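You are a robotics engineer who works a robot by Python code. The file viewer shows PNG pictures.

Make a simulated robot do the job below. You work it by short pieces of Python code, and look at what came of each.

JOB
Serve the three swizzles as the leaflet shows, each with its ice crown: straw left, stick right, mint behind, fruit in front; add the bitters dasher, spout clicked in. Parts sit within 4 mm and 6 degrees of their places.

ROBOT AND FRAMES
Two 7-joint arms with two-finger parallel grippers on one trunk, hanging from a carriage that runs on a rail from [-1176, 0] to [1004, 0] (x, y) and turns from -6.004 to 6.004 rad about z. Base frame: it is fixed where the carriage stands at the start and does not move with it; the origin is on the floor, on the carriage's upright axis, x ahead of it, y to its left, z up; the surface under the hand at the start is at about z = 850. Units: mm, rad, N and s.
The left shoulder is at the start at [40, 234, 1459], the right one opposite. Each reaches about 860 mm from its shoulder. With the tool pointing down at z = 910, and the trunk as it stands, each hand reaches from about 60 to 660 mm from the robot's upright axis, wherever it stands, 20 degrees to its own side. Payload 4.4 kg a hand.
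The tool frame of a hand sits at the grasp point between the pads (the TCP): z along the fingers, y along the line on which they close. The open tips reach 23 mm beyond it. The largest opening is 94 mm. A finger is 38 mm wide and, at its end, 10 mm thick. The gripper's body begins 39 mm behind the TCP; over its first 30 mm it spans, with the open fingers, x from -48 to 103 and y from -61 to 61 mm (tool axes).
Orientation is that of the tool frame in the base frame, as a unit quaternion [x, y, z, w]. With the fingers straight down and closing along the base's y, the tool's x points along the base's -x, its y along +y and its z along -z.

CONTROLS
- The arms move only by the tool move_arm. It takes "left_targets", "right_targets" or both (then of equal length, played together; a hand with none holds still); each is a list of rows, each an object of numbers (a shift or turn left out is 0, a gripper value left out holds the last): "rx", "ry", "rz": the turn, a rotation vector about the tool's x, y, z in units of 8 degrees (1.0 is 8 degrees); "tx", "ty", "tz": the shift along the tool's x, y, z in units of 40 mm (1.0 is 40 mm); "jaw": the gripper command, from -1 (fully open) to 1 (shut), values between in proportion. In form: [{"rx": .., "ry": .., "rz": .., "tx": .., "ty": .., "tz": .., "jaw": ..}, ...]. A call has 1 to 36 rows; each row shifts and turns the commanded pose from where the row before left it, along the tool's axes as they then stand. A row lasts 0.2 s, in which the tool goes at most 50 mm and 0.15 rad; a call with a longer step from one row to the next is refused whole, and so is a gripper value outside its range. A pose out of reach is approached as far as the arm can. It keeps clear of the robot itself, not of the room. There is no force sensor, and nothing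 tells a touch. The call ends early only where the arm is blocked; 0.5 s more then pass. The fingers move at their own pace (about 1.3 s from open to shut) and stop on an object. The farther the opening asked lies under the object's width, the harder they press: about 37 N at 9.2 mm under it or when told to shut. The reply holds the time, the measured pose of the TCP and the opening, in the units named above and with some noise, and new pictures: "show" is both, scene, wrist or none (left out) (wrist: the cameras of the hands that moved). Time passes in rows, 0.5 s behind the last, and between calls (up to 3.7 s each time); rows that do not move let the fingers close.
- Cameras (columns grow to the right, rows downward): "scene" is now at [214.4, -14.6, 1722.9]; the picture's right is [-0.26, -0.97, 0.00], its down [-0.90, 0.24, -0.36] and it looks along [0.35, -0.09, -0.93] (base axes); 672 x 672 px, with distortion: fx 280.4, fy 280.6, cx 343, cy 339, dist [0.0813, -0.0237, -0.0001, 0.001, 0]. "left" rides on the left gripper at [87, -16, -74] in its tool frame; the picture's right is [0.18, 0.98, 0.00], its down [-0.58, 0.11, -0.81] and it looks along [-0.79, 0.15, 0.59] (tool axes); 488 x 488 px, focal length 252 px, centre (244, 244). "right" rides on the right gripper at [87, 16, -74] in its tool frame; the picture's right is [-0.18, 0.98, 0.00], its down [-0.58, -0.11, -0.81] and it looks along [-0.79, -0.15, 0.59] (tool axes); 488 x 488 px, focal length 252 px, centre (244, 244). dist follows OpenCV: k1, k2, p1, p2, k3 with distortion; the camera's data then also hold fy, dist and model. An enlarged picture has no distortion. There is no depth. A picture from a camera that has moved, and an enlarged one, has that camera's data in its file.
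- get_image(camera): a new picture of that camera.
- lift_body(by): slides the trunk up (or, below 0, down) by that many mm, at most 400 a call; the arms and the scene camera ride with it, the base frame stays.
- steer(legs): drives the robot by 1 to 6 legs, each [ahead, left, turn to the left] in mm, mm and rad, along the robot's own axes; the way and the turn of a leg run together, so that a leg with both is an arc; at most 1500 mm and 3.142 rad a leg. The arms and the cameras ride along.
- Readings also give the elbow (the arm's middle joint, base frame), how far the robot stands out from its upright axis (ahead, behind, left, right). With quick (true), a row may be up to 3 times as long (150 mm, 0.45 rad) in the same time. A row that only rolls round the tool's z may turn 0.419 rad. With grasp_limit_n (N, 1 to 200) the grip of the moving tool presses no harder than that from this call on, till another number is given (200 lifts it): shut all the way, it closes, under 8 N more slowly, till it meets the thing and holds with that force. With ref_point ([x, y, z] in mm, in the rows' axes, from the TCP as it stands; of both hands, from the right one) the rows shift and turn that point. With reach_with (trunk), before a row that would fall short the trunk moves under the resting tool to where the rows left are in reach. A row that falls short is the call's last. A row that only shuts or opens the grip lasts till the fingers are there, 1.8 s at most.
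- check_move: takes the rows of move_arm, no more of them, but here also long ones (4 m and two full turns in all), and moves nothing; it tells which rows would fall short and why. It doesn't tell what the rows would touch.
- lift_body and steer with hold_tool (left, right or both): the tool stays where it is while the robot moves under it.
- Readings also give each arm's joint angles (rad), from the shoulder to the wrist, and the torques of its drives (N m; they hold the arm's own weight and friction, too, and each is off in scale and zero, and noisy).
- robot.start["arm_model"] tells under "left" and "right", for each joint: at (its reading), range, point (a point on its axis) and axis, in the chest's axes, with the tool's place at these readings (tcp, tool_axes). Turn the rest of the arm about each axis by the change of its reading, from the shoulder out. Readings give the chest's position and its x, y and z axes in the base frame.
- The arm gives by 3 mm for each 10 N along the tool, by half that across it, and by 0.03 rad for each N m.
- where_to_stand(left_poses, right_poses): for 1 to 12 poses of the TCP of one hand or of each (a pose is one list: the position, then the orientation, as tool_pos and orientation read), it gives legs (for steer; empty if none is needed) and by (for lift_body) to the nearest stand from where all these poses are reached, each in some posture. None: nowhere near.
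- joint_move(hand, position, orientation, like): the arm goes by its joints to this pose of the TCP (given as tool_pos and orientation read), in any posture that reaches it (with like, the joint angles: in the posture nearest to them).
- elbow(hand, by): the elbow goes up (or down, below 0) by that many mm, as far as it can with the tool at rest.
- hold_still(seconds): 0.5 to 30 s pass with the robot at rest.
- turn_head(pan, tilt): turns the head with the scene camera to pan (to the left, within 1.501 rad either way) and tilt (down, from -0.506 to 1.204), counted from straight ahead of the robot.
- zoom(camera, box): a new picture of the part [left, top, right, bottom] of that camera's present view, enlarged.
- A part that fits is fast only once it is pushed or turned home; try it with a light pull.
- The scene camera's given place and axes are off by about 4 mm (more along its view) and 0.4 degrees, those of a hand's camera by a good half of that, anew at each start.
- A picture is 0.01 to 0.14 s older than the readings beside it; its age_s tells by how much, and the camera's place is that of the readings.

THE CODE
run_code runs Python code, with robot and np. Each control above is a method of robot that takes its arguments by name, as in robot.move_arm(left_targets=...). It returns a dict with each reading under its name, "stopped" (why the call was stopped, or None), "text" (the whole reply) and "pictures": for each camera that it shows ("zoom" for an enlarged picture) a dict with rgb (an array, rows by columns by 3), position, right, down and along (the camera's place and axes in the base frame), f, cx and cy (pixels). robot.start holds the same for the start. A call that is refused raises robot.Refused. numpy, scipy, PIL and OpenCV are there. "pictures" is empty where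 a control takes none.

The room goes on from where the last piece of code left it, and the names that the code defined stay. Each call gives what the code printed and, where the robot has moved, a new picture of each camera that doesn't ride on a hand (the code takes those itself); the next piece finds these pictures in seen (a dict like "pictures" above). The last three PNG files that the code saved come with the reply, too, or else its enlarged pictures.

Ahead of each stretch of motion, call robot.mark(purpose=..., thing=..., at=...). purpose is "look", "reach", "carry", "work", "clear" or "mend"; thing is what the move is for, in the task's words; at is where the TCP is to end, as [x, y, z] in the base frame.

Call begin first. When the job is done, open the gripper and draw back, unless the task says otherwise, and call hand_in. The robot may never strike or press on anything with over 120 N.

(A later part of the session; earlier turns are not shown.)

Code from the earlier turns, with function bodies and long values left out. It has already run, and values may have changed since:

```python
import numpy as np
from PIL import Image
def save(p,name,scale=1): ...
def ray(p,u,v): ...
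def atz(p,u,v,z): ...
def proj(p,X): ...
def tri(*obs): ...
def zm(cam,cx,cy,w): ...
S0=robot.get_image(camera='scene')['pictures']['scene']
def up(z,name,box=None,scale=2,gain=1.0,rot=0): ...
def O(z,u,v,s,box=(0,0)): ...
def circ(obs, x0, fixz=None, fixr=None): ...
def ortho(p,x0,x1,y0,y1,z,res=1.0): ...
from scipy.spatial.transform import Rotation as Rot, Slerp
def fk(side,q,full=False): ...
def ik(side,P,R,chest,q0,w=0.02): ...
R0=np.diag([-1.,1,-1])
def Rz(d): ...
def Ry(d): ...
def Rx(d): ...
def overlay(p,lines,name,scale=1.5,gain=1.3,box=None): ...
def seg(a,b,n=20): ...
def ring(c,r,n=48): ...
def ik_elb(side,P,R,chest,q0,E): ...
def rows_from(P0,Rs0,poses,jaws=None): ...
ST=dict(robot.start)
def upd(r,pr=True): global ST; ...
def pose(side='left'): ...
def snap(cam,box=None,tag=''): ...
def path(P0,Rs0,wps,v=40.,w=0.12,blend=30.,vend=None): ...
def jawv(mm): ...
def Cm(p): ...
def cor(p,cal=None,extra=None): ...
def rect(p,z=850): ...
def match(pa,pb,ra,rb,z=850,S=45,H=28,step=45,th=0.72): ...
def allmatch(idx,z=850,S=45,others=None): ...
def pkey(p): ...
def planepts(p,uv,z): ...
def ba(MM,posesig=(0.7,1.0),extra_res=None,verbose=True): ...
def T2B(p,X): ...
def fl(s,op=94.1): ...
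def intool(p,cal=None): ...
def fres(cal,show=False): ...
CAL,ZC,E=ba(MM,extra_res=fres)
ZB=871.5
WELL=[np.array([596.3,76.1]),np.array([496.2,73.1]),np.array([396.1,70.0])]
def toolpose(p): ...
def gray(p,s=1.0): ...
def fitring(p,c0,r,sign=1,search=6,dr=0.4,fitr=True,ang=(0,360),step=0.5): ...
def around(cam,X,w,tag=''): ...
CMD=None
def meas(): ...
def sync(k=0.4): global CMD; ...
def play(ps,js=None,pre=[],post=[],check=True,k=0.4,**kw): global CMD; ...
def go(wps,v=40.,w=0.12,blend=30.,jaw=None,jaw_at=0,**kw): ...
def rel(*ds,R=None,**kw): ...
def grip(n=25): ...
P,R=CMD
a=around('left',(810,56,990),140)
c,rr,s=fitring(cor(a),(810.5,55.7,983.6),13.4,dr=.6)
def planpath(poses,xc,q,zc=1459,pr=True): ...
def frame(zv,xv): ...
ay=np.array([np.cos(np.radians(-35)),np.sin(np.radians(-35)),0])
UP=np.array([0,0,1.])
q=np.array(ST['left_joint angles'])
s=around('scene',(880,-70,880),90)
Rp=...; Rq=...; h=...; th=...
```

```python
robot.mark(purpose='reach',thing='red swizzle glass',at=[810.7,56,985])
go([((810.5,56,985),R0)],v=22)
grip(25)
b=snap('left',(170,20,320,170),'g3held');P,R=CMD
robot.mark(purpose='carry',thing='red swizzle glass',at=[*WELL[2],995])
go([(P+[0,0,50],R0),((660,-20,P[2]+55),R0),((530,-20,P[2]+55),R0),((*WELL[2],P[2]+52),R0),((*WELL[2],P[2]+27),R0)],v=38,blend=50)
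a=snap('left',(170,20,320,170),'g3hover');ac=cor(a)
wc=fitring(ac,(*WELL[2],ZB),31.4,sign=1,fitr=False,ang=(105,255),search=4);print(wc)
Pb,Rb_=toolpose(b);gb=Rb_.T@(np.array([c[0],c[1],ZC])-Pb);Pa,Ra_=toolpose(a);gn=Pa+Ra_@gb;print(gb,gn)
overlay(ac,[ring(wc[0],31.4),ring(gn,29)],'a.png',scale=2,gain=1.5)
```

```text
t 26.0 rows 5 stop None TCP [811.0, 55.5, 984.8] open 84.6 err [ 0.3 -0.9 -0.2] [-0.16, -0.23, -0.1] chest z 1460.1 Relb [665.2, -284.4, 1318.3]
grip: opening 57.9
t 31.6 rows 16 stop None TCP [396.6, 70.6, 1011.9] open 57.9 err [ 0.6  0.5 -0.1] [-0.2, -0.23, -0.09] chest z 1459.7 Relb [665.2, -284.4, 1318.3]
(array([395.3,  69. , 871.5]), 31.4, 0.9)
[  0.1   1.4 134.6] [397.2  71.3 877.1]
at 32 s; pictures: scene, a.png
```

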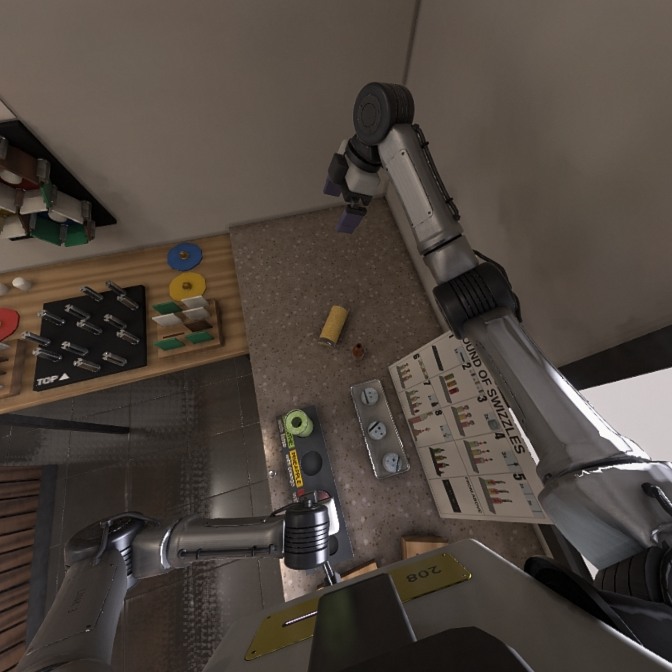

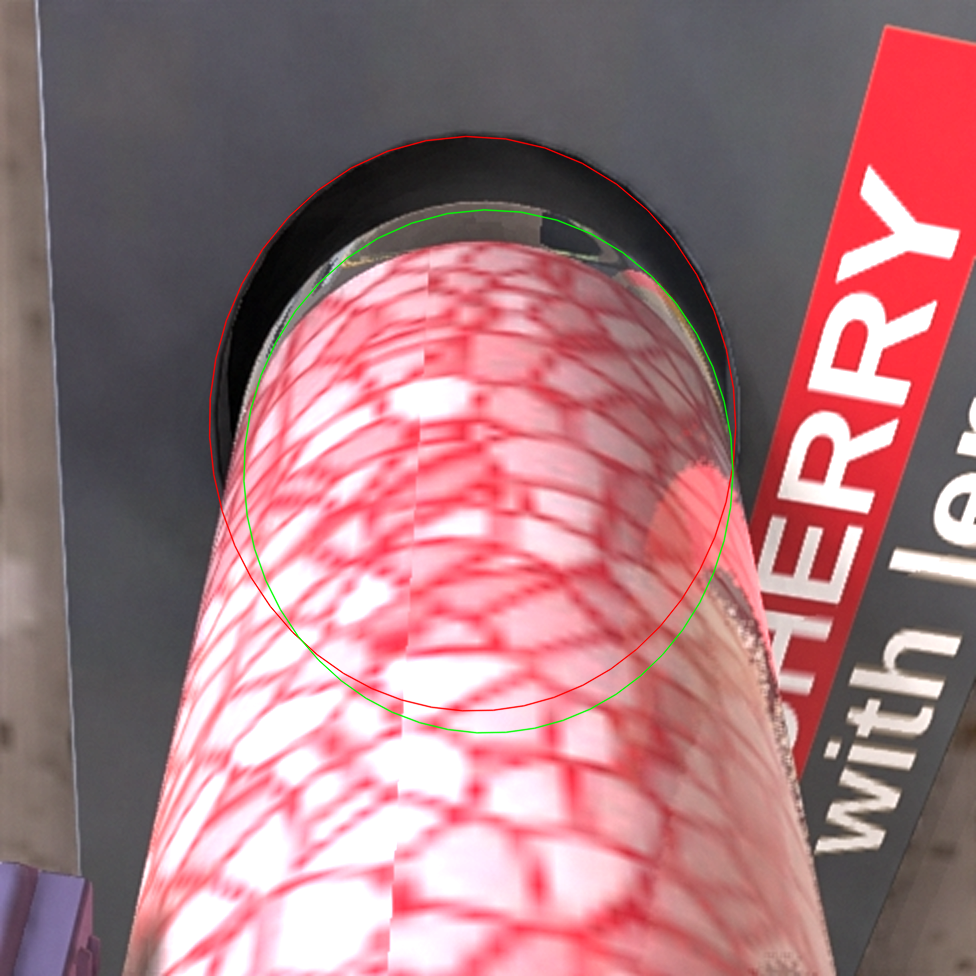

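```python
gc=circ([O(ac,*q,2) for q in [(490,202),(380,230),(300,302),(248,400),(600,234),(690,322),(725,410)]],[396,70,877,29],fixz=gn[2],fixr=29);d=wc[0][:2]-gc[0][:2];print(gc,d)
robot.mark(purpose='carry',thing='red swizzle glass',at=(CMD[0]+[d[0],d[1],-17.5]).tolist())
rel((d[0],d[1],-3),(d[0],d[1],-17.5),v=6,blend=2)
robot.mark(purpose='clear',thing='red swizzle glass',at=[396,70,1060])
upd(robot.move_arm(left_targets=[{'jaw':jawv(84)}]))
S=snap('scene',None,'S');Sc=cor(S)
print('wall',atz(cor(dict(S0,cam='scene')),366,150,ZC),atz(cor(dict(S0,cam='scene')),220,177,ZC),atz(Sc,386,197,ZC),atz(Sc,230,228,ZC))
sc=cor(s)
e1=[atz(*O(sc,*q,1.3),ZC+29) for q in [(335,578),(489,206)]];e2=[atz(*O(sc,*q,1.3),ZC+29) for q in [(495,641),(641,262)]]
b0=(e1[0]+e2[0])/2;b1=(e1[1]+e2[1])/2;print(b0,b1,np.linalg.norm(b1-b0),np.degrees(np.arctan2(*(b1-b0)[1::-1])),np.linalg.norm(e1[0]-e2[0]))
```

```text
(array([396.8,  71. , 877.1,  29. ]), 0.34) [-1.5 -2. ]
t 32.8 rows 6 stop None TCP [395.2, 69.7, 995.5] open 57.9 err [1.4 0.6 0.7] [-0.11, -0.14, -0.06] chest z 1459.8 Relb [665.2, -284.4, 1318.3]
t 33.8 stopped None | L [394.6, 68.9, 993.6] [0.001, 1.0, -0.002, 0.002] open 83.7 | chest [280.1, 0.8, 1459.7] | Relb [665.2, -284.4, 1318.3] Lelb [447.9, 390.4, 1140.3]
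wall [1396.8 -449.3  850.6] [1394.2  191.1  850.6] [1398.6 -449.5  850.6] [1400.5  191.1  850.6]
[820.1 -49.2 879.6] [ 943.4 -134.4  879.6] 149.88078814490652 -34.65475646956237 58.22040580894381
at 34 s; pictures: scene
```

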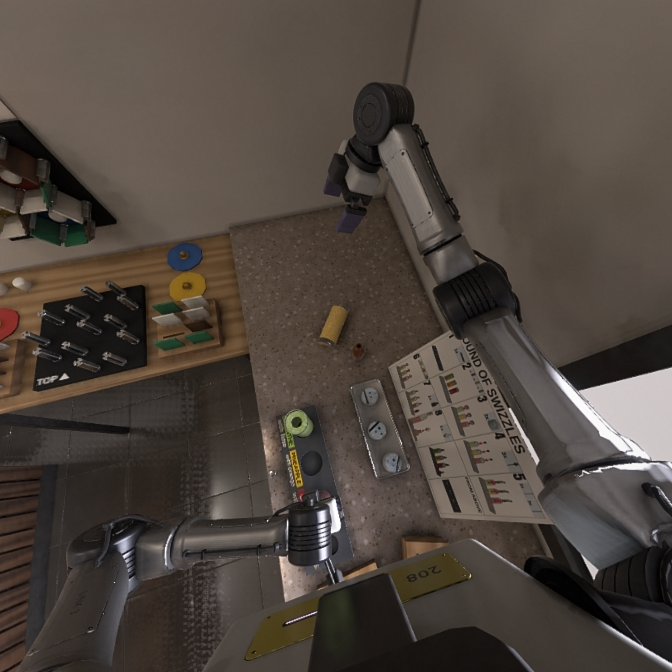

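```python
ay=(b1-b0)/np.linalg.norm(b1-b0);th=np.radians(28)
Rp=frame(-UP*np.cos(th)-ay*np.sin(th),-ay);Gy=b1-ay*26+UP*2
for zc in (1459,1410): planpath([(Gy-Rp[:,2]*70,Rp),(Gy,Rp)],600,np.array([.6,.1,-1.4,1.4,.7,-1.7,.6]),zc)
P,R=CMD
robot.mark(purpose='mend',thing='fallen yellow swizzle glass',at=[880,-90,1075])
go([(P+[0,0,80],R0),((560,-90,1075),Rz(-34.7)@R0)],v=40,blend=30,jaw=94,jaw_at=4)
Ka=snap('left',None,'Ka');Kb=snap('left',(130,0,400,270),'Kb')
save(Ka,'a.png',1.5)
```

```text
[ 949. -138.  943.] err 0.0 0.0 q [0.67, -0.32, -1.32, 0.79, 0.83, -1.75, 0.51] elb [ 861.   89. 1192.]
[ 922. -120.  882.] err 0.0 0.0 q [0.59, -0.32, -1.36, 0.67, 0.79, -1.61, 0.45] elb [ 839.   88. 1176.]
[ 949. -138.  943.] err 0.0 0.0 q [0.69, -0.26, -1.29, 1.0, 0.87, -1.89, 0.6] elb [ 873.  109. 1143.]
[ 922. -120.  882.] err 0.0 0.0 q [0.61, -0.23, -1.34, 0.95, 0.82, -1.77, 0.57] elb [ 850.  120. 1121.]
t 36.4 rows 10 stop None TCP [559.4, -89.8, 1073.7] open 94.0 err [-0.2 -0.1 -1.3] [0.45, 0.25, -0.13] chest z 1459.8 Relb [665.2, -284.4, 1318.3]
at 36 s; pictures: scene, a.png
```

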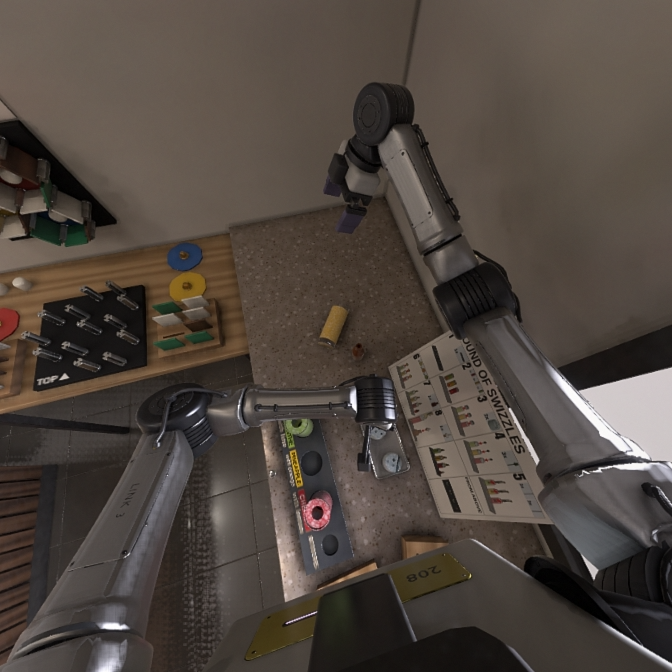

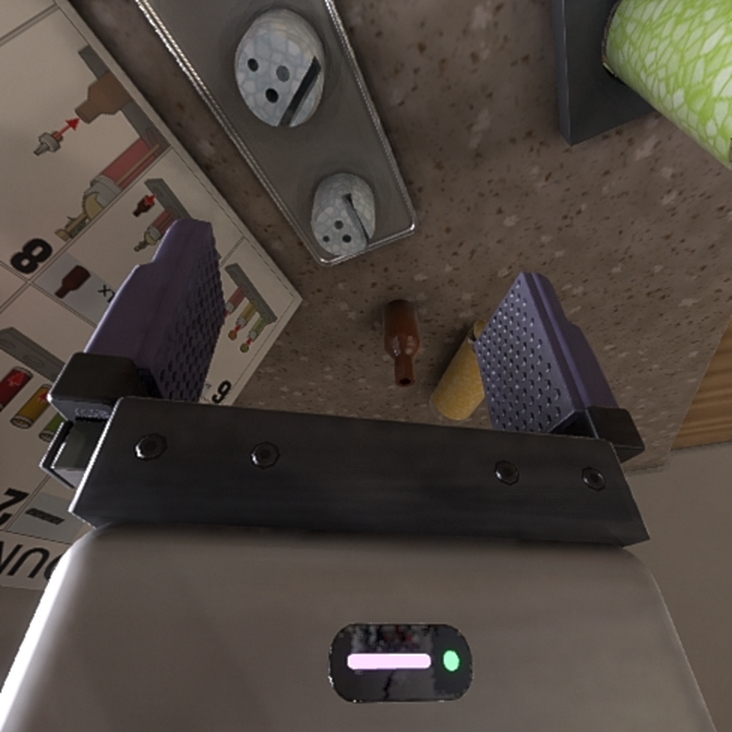

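```python
Kc=snap('left',(140,0,235,95),'Kc');Kd=snap('left',(188,100,270,182),'Kd');Ke=snap('left',(0,30,150,180),'Ke');Kf=snap('left',(225,188,307,270),'Kf')
def drive(dx):
    global CMD
    r=upd(robot.steer(legs=[[dx,0,0]]));P,R=meas()
    CMD=(P,CMD[1]);print('xc',r['chest position'],r['stands out'])
drive(320)
a=snap('left',None,'Y1');save(a,'a.png',1.5);up(Kc,'b.png',scale=2,gain=1.3);up(Ke,'c.png',scale=2,gain=1.6,rot=-130)
```

```text
t 38.8 stopped None | L [879.4, -89.3, 1073.4] [0.3, 0.954, 0.004, -0.003] open 94.0 | chest [597.8, 1.0, 1460.6] | Relb [981.4, -282.5, 1320.6] Lelb [936.3, 230.6, 1232.2]
xc [597.8, 1.0, 1460.6] [741.0, 94.0, 302.0, 356.0]
at 39 s; pictures: scene, a.png, b.png, c.png
```

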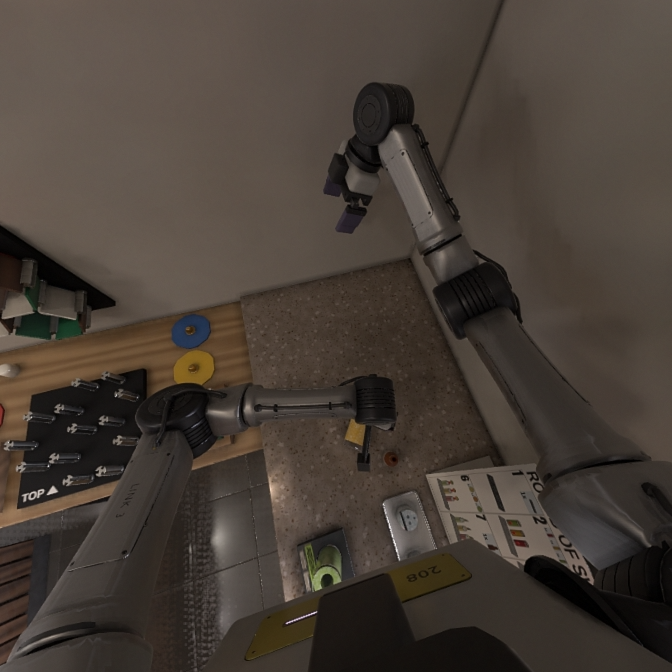

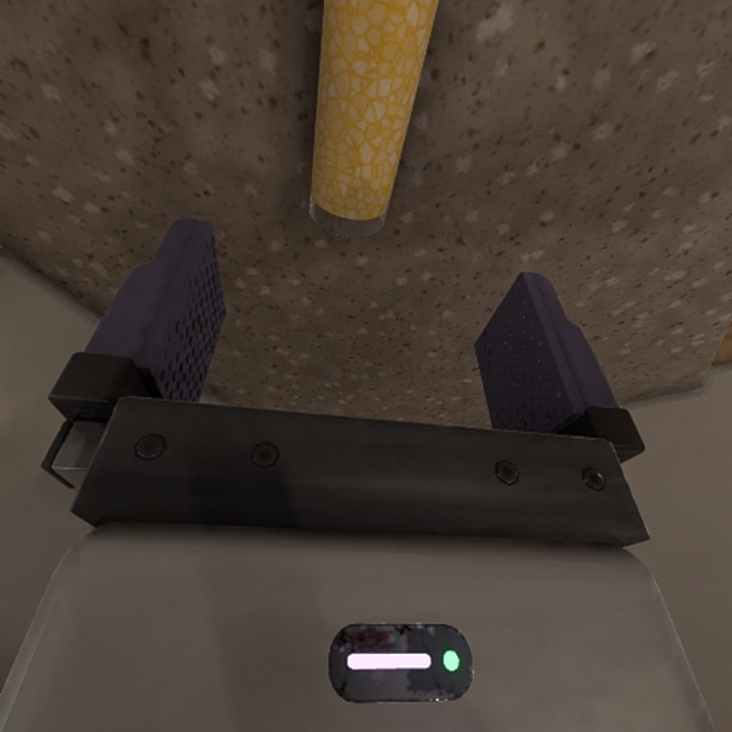

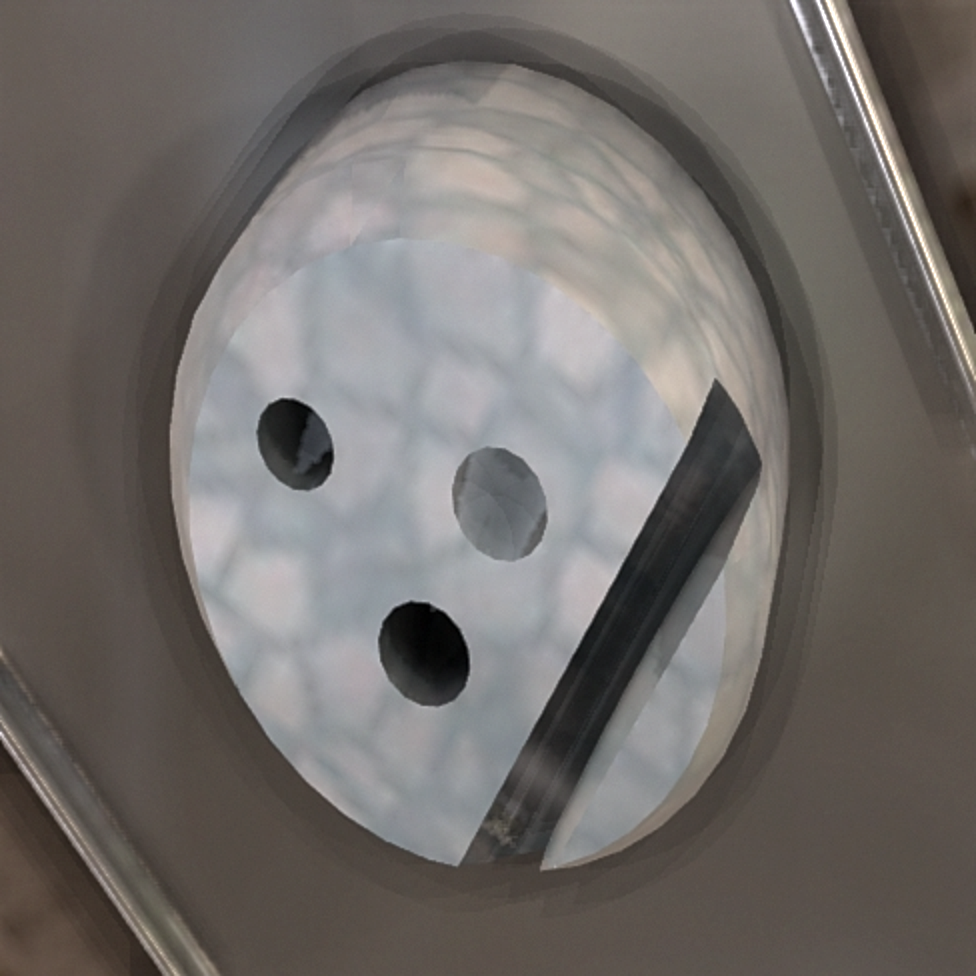

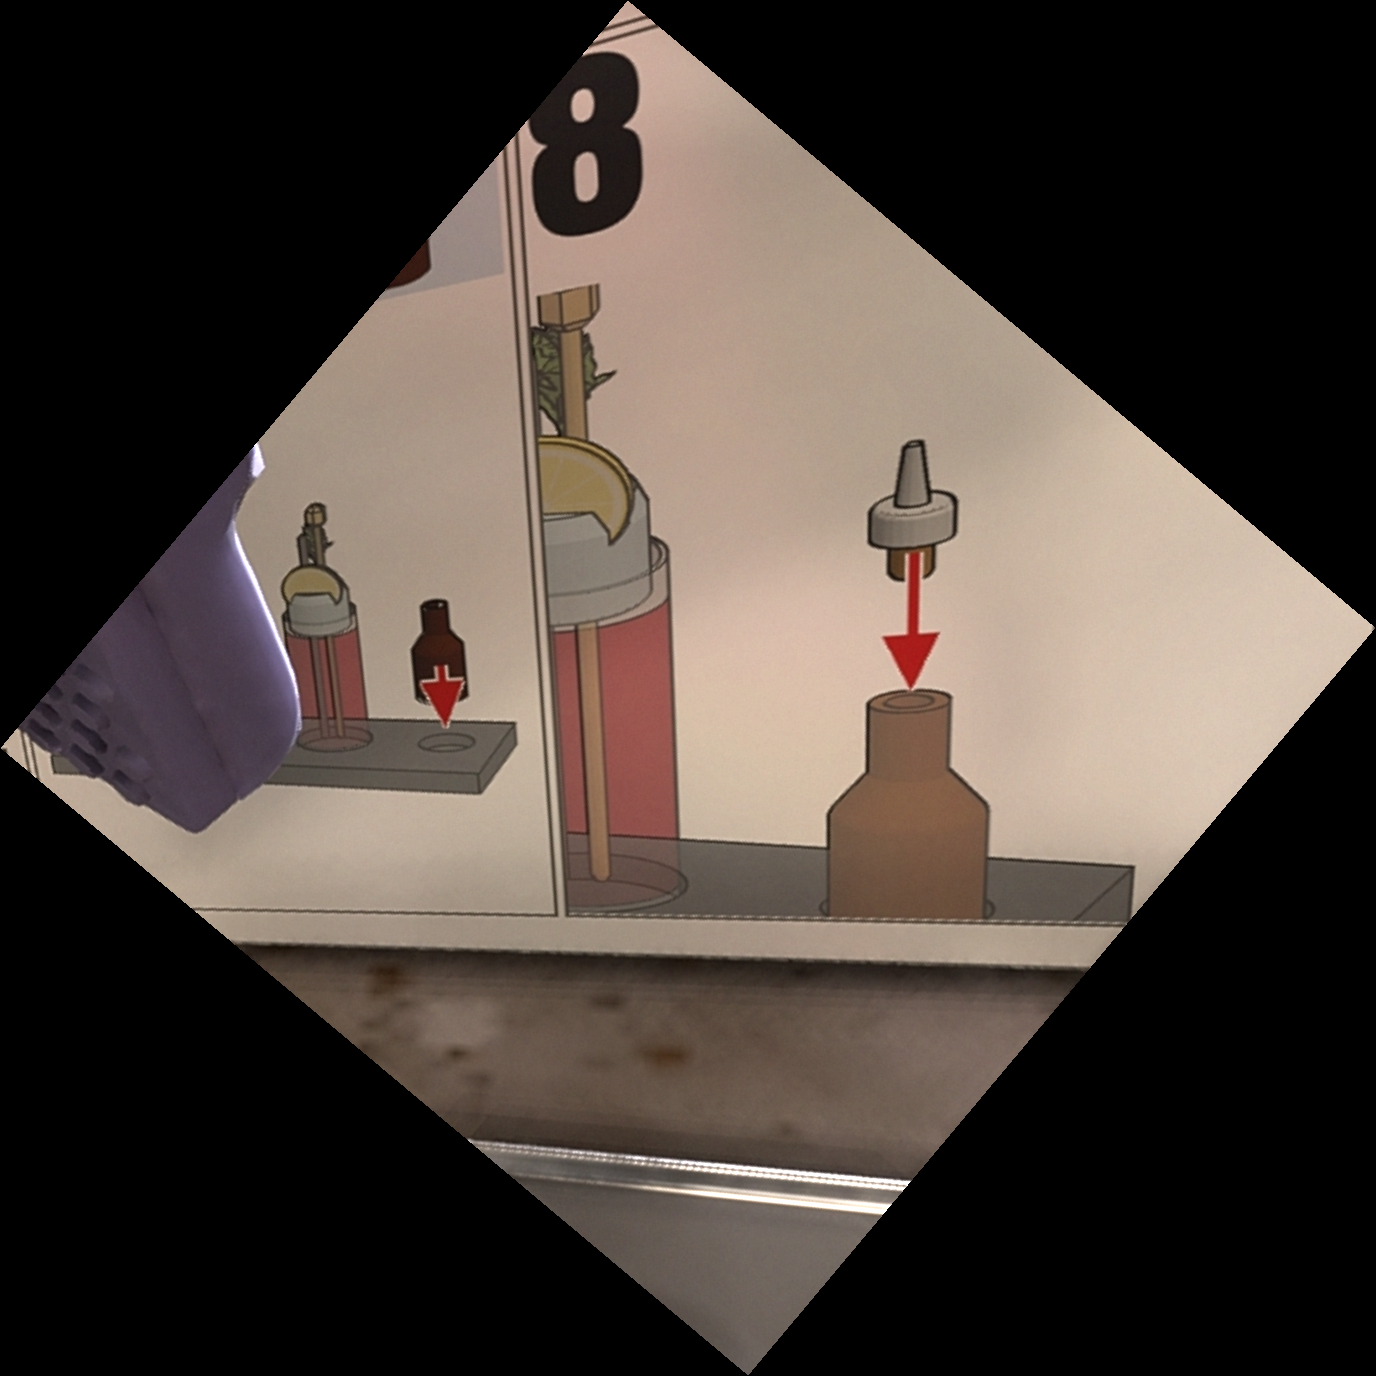

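```python
def cyl(b0,b1,r):
    a=(b1-b0)/np.linalg.norm(b1-b0);u=np.cross(a,[0,0,1.]) if abs(a[2])<.9 else np.cross(a,[1.,0,0]);u/=np.linalg.norm(u);v=np.cross(a,u);t=np.linspace(0,2*np.pi,48)[:,None]
    C=r*(np.cos(t)*u+np.sin(t)*v);return [b0+C,b1+C,seg(b0+r*u,b1+r*u),seg(b0-r*u,b1-r*u)]
Gy=b1-ay*26+UP*6.5
robot.mark(purpose='mend',thing='fallen yellow swizzle glass',at=Gy.tolist())
pre=Gy-Rp[:,2]*62
ps=path(*CMD,[(pre,Rp),(Gy,Rp)],v=30);print(robot.check_move(left_targets=rows_from(*CMD,ps))['text'])
go([(pre,Rp)],v=30,w=0.1)
a=snap('left',None,'Y2');overlay(cor(a),cyl(b0,b1,29),'a.png',scale=2,gain=1.4)
```

```text
every row is in reach
t 40.6 rows 8 stop None TCP [945.6, -138.0, 940.5] open 94.0 err [-1.  -2.3 -0.2] [0.13, 0.17, -0.31] chest z 1460.6 Relb [981.1, -280.5, 1319.3]
at 41 s; pictures: scene, a.png
```

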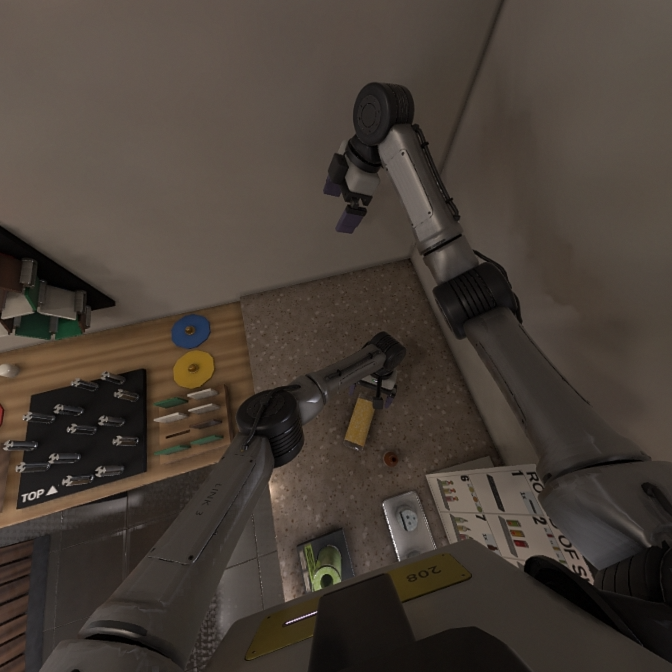

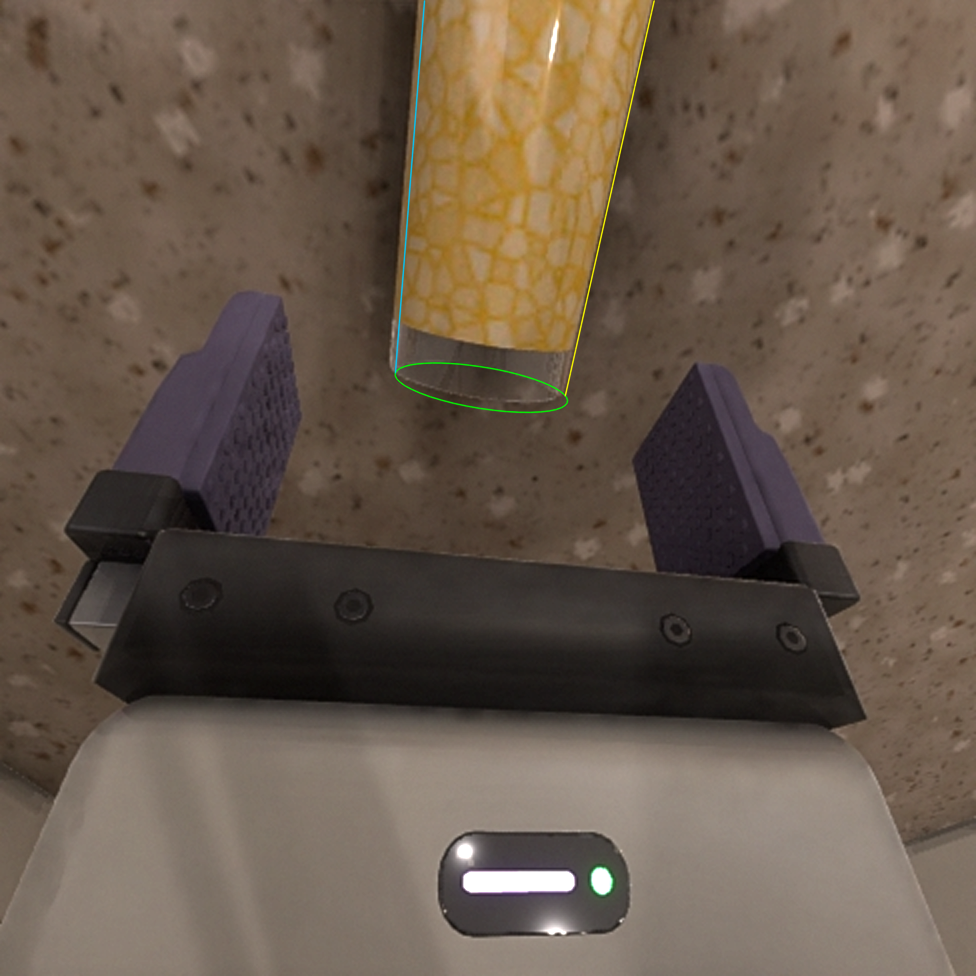

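```python
Gy2=Gy-ay*2-Rp[:,1]*1.0
go([(Gy2,Rp)],v=18)
grip(37)
Yb=snap('left',None,'Yb')
rel((0,0,45),v=15)
Ya=snap('left',None,'Ya')
Pb,Rb_=toolpose(Yb);yb0=Rb_.T@(b0-ay*0.5-Pb);yb1=Rb_.T@(b1-ay*2-Pb);yb0[1]=0;yb1[1]=0;print(yb0,yb1)
i1=overlay(intool(Yb),cyl(yb0,yb1,29),None,scale=1.5,gain=1.4);i2=overlay(intool(Ya),cyl(yb0,yb1,29),None,scale=1.5,gain=1.4)
Image.fromarray(np.hstack([i1[:450],i2[:450]])).save('a.png')
```

```text
t 42.2 rows 6 stop None TCP [919.6, -118.9, 885.9] open 94.0 err [-0.2  0.2  0.1] [0.22, -0.03, -0.33] chest z 1460.6 Relb [981.1, -280.5, 1319.3]
grip: opening 57.8
t 45.4 rows 6 stop None TCP [919.7, -119.1, 928.6] open 57.8 err [ 0.2 -0.2 -1.5] [0.0, 0.24, -0.21] chest z 1460.3 Relb [981.1, -280.5, 1319.3]
[104.5   0.   63.4] [-26.4   0.   -6.4]
at 45 s; pictures: scene, a.png
```

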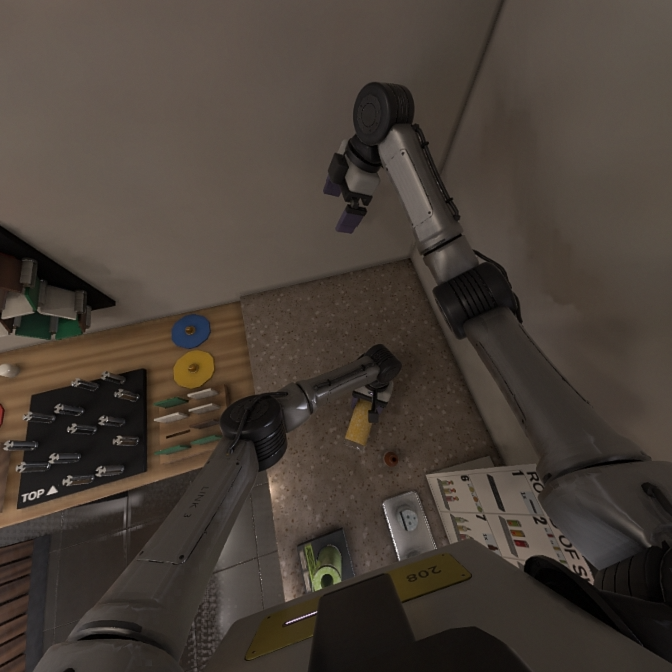

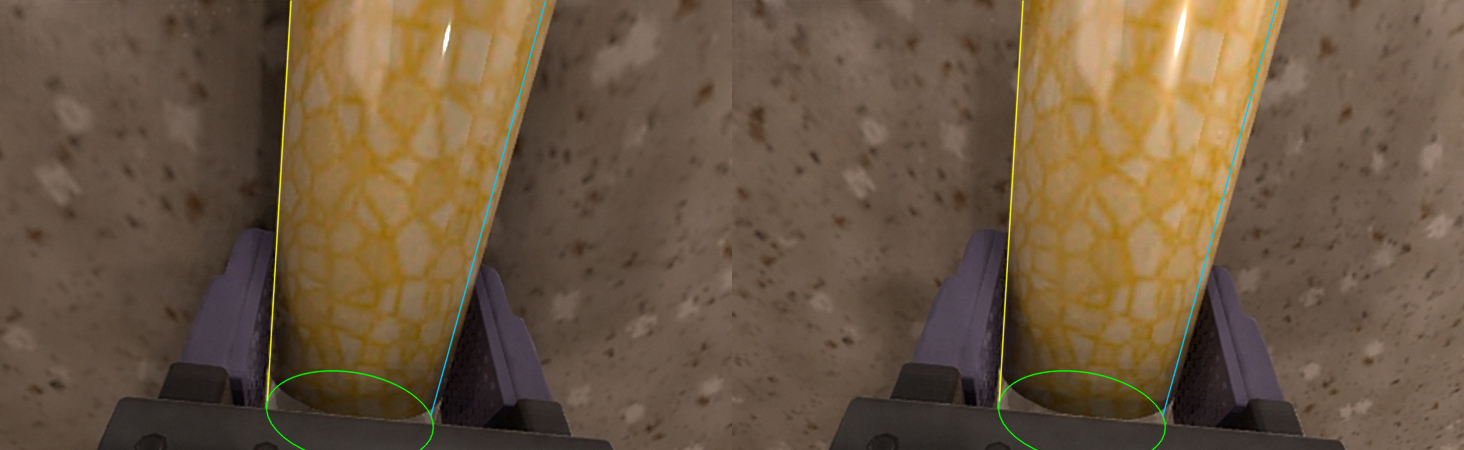

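```python
u=(yb1-yb0)/np.linalg.norm(yb1-yb0);th=np.arctan2(-u[2],-u[0]);print(np.degrees(th))
h=Rz(5)@np.array([0,-1.,0]);Rq=frame(h*np.cos(th)-UP*np.sin(th),-UP);print(Rq@u*1000)
off=Rq@yb0;print('base offset',off)
Pq=np.array([WELL[1][0]-off[0]+318,WELL[1][1]-off[1],1165])
Rmid=Slerp([0,1],Rot.from_matrix([Rp,Rq]))(0.35).as_matrix()
wps=[((900,-90,1060),Rmid),(Pq,Rq)]
planpath(path(*CMD,wps,v=80,w=.3),598,np.array(ST['left_joint angles']))
planpath([(Pq-[318,0,0],Rq),(Pq-[318,0,185],Rq)],280,np.array([.3,.7,-2,2.3,-1,-.9,1]))
robot.mark(purpose='mend',thing='fallen yellow swizzle glass',at=Pq.tolist())
go(wps,v=35,w=0.11,blend=60)
print(ST['left_joint angles'],ST['left_elbow'])
a=snap('left',None,'Yc');overlay(intool(a),cyl(yb0,yb1,29),'a.png',scale=1.5,gain=1.2)
```

```text
28.09306364226413
[   0.   -0. 1000.]
base offset [   0.6   -6.7 -122. ]
[ 916. -114.  955.] err 0.0 0.0 q [0.82, -0.12, -1.67, 1.18, 1.16, -1.58, 0.74] elb [ 904.  158. 1205.]
[ 909. -103. 1004.] err 0.0 0.0 q [0.86, 0.02, -1.64, 1.54, 1.08, -1.53, 0.79] elb [ 921.  211. 1213.]
[ 896.  -82. 1061.] err 0.0 0.0 q [0.9, 0.18, -1.62, 1.88, 0.95, -1.45, 0.8] elb [ 929.  271. 1224.]
[ 876.  -43. 1089.] err 0.0 0.0 q [0.87, 0.38, -1.62, 2.15, 0.77, -1.29, 0.73] elb [ 913.  343. 1226.]
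[ 854.   -0. 1116.] err 0.0 0.0 q [0.83, 0.6, -1.64, 2.36, 0.6, -1.07, 0.6] elb [ 878.  419. 1237.]
[ 832.   43. 1142.] err 0.0 0.0 q [0.79, 0.84, -1.66, 2.49, 0.46, -0.74, 0.44] elb [ 829.  493. 1264.]
[ 819.   69. 1158.] err 3.9 0.055 q [0.81, 0.99, -1.73, 2.49, 0.5, -0.4, 0.25] elb [ 802.  531. 1296.]
[ 814.   80. 1165.] err 4.3 0.064 q [0.82, 1.05, -1.77, 2.49, 0.53, -0.28, 0.16] elb [ 790.  543. 1309.]
[ 496.   80. 1165.] err 4.3 0.064 q [1.21, 0.95, -2.22, 2.49, -0.39, -0.26, 1.16] elb [ 536.  525. 1357.]
[496.  80. 980.] err 0.0 0.0 q [0.56, 0.86, -1.8, 1.99, -0.59, -0.04, 1.04] elb [ 456.  499. 1229.]
CHECK left hand would fall short: row 16, 17 (row 16: joint 4 at its end (1 is at the shoulder); short by 13.0 mm and 0.052 rad; the last pose is in reach with the trunk moved by 50.0 mm; with reach_with the robot looks for a place from which the rows are in reach)
Traceback (most recent call last):
  File "code36", line 11, in <module>
    go(wps,v=35,w=0.11,blend=60)
    ~~^^^^^^^^^^^^^^^^^^^^^^^^^^
  File "code27", line 27, in go
    return play(ps,js,**kw)
  File "code27", line 18, in play
    if 'every row is in reach' not in c['text']: print('CHECK',c['text']);raise RuntimeError('reach')
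                                                                          ^^^^^^^^^^^^^^^^^^^^^^^^^^^
RuntimeError: reach
at 45 s; pictures: scene
```

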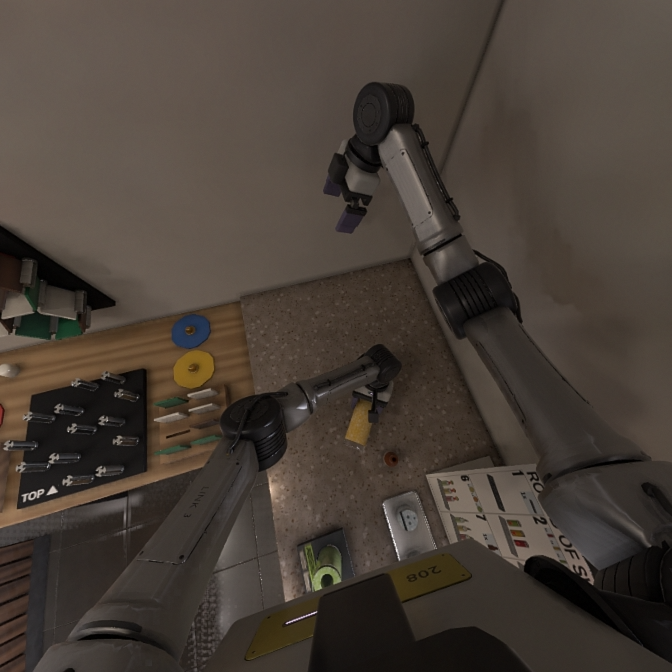

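```python
Pq=np.array([WELL[1][0]-off[0]+360,WELL[1][1]-off[1],1155])
wps=[((905,-90,1060),Rmid),(Pq,Rq)]
robot.mark(purpose='mend',thing='fallen yellow swizzle glass',at=Pq.tolist())
go(wps,v=35,w=0.11,blend=60)
print(ST['left_joint angles'],ST['left_elbow'])
a=snap('left',None,'Yc');overlay(intool(a),cyl(yb0,yb1,29),'a.png',scale=1.5,gain=1.2)
Pa,Ra_=toolpose(a);s=around('scene',Pa,110);overlay(cor(s),cyl(Pa+Ra_@yb0,Pa+Ra_@yb1,29),'b.png',scale=1.4,gain=1.4)
```

```text
t 49.6 rows 18 stop None TCP [856.4, 80.3, 1156.6] open 57.8 err [0.1 0.1 0.6] [0.12, 0.4, -0.13] chest z 1460.3 Relb [981.1, -280.5, 1319.3]
[0.911, 1.016, -1.773, 2.428, 0.6, -0.302, 0.173] [811.0, 538.1, 1319.4]
at 50 s; pictures: scene, a.png, b.png
```

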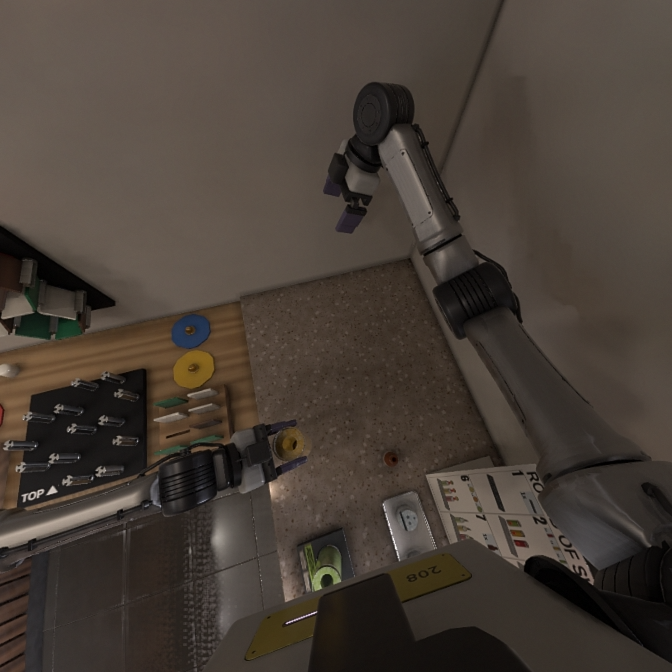

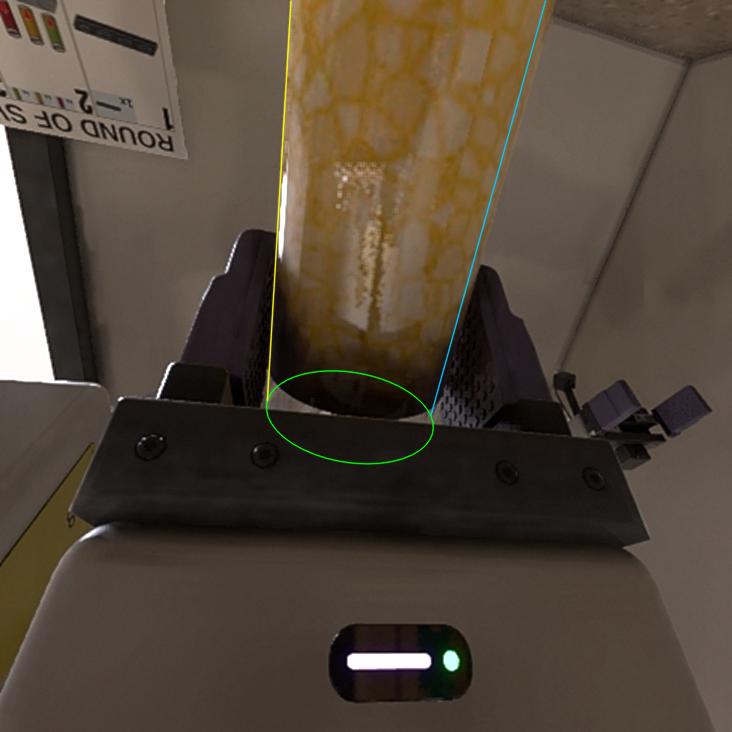

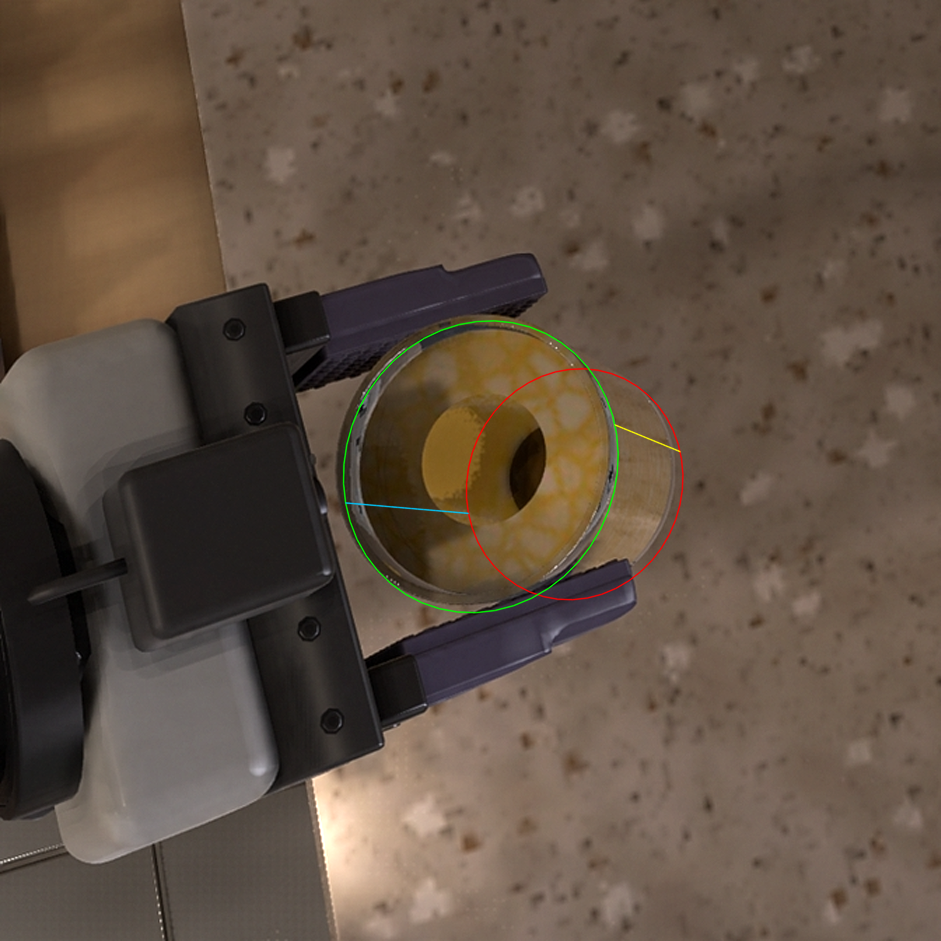

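```python
robot.mark(purpose='carry',thing='yellow swizzle glass',at=[495.6,80,982])
drive(-360)
s=around('scene',(496,73,950),112);Pa,Ra_=meas()
overlay(cor(s),cyl(Pa+Ra_@yb0,Pa+Ra_@yb1,29)[:2]+[ring((*WELL[1],ZB),31.4),ring((*WELL[0],1008),29),ring((*WELL[2],1008),29)],'a.png',scale=1.4,gain=1.4)
```

```text
t 52.2 stopped None | L [494.1, 80.7, 1155.7] [0.579, 0.633, -0.346, 0.381] open 57.8 | chest [237.5, -0.6, 1461.1] | Relb [623.9, -282.9, 1319.5] Lelb [447.6, 535.7, 1316.9]
xc [237.5, -0.6, 1461.1] [741.0, 94.0, 606.0, 356.0]
at 52 s; pictures: scene, a.png
```

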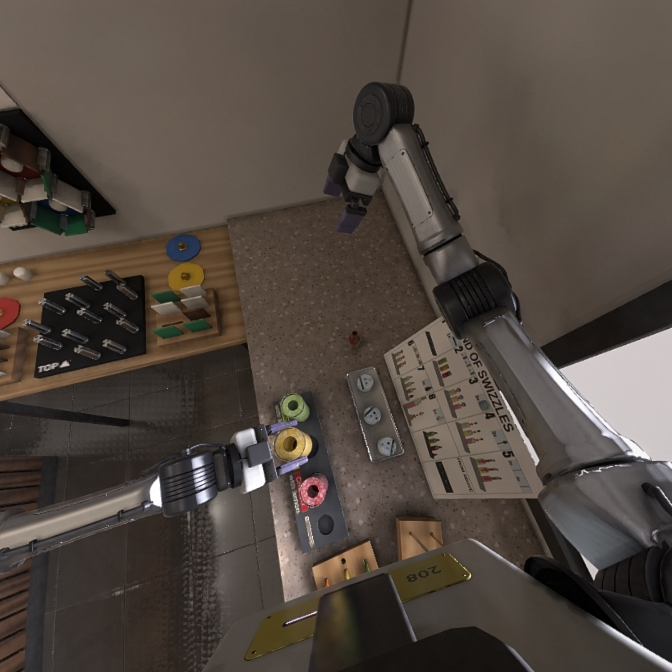

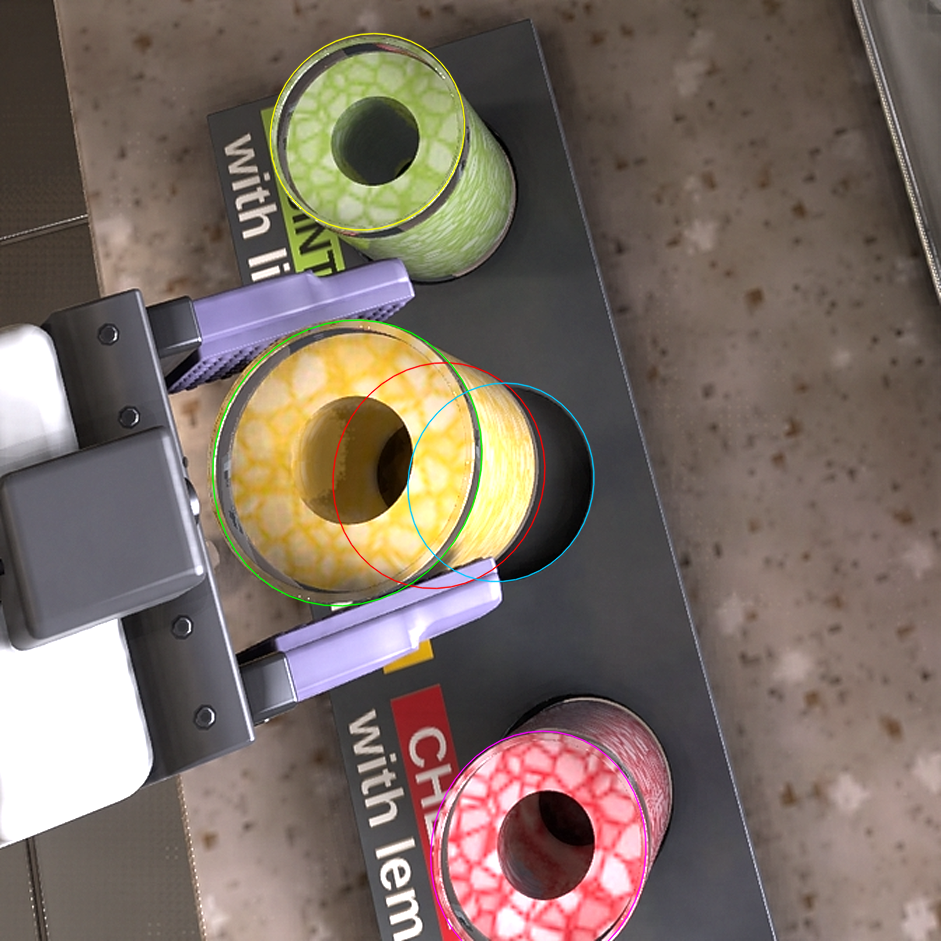

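```python
Pt=np.array([WELL[1][0]-off[0],WELL[1][1]-off[1]-1.0,1001])
go([(Pt+[0,0,110],Rq),(Pt,Rq)],v=28,blend=20)
s=around('scene',(496,73,950),70);Pa,Ra_=meas();sc=cor(s);print(Pa+Ra_@yb0,Pa+Ra_@yb1)
overlay(sc,cyl(Pa+Ra_@yb0,Pa+Ra_@yb1,29)[:2]+[ring((*WELL[1],ZB),31.4)],'a.png',scale=1.5,gain=1.2)
rr_=snap('right',(338,0,488,150),'r');up(rr_,'b.png',scale=1.5,gain=1.3)
```

```text
t 54.3 rows 8 stop None TCP [496.2, 79.4, 1000.5] open 57.8 err [ 0.2  0.3 -0.5] [-0.05, -0.14, 0.12] chest z 1461.1 Relb [623.9, -282.9, 1319.5]
[496.7  72.3 878.5] [ 496.4   72.4 1026.8]
at 54 s; pictures: scene, a.png, b.png
```

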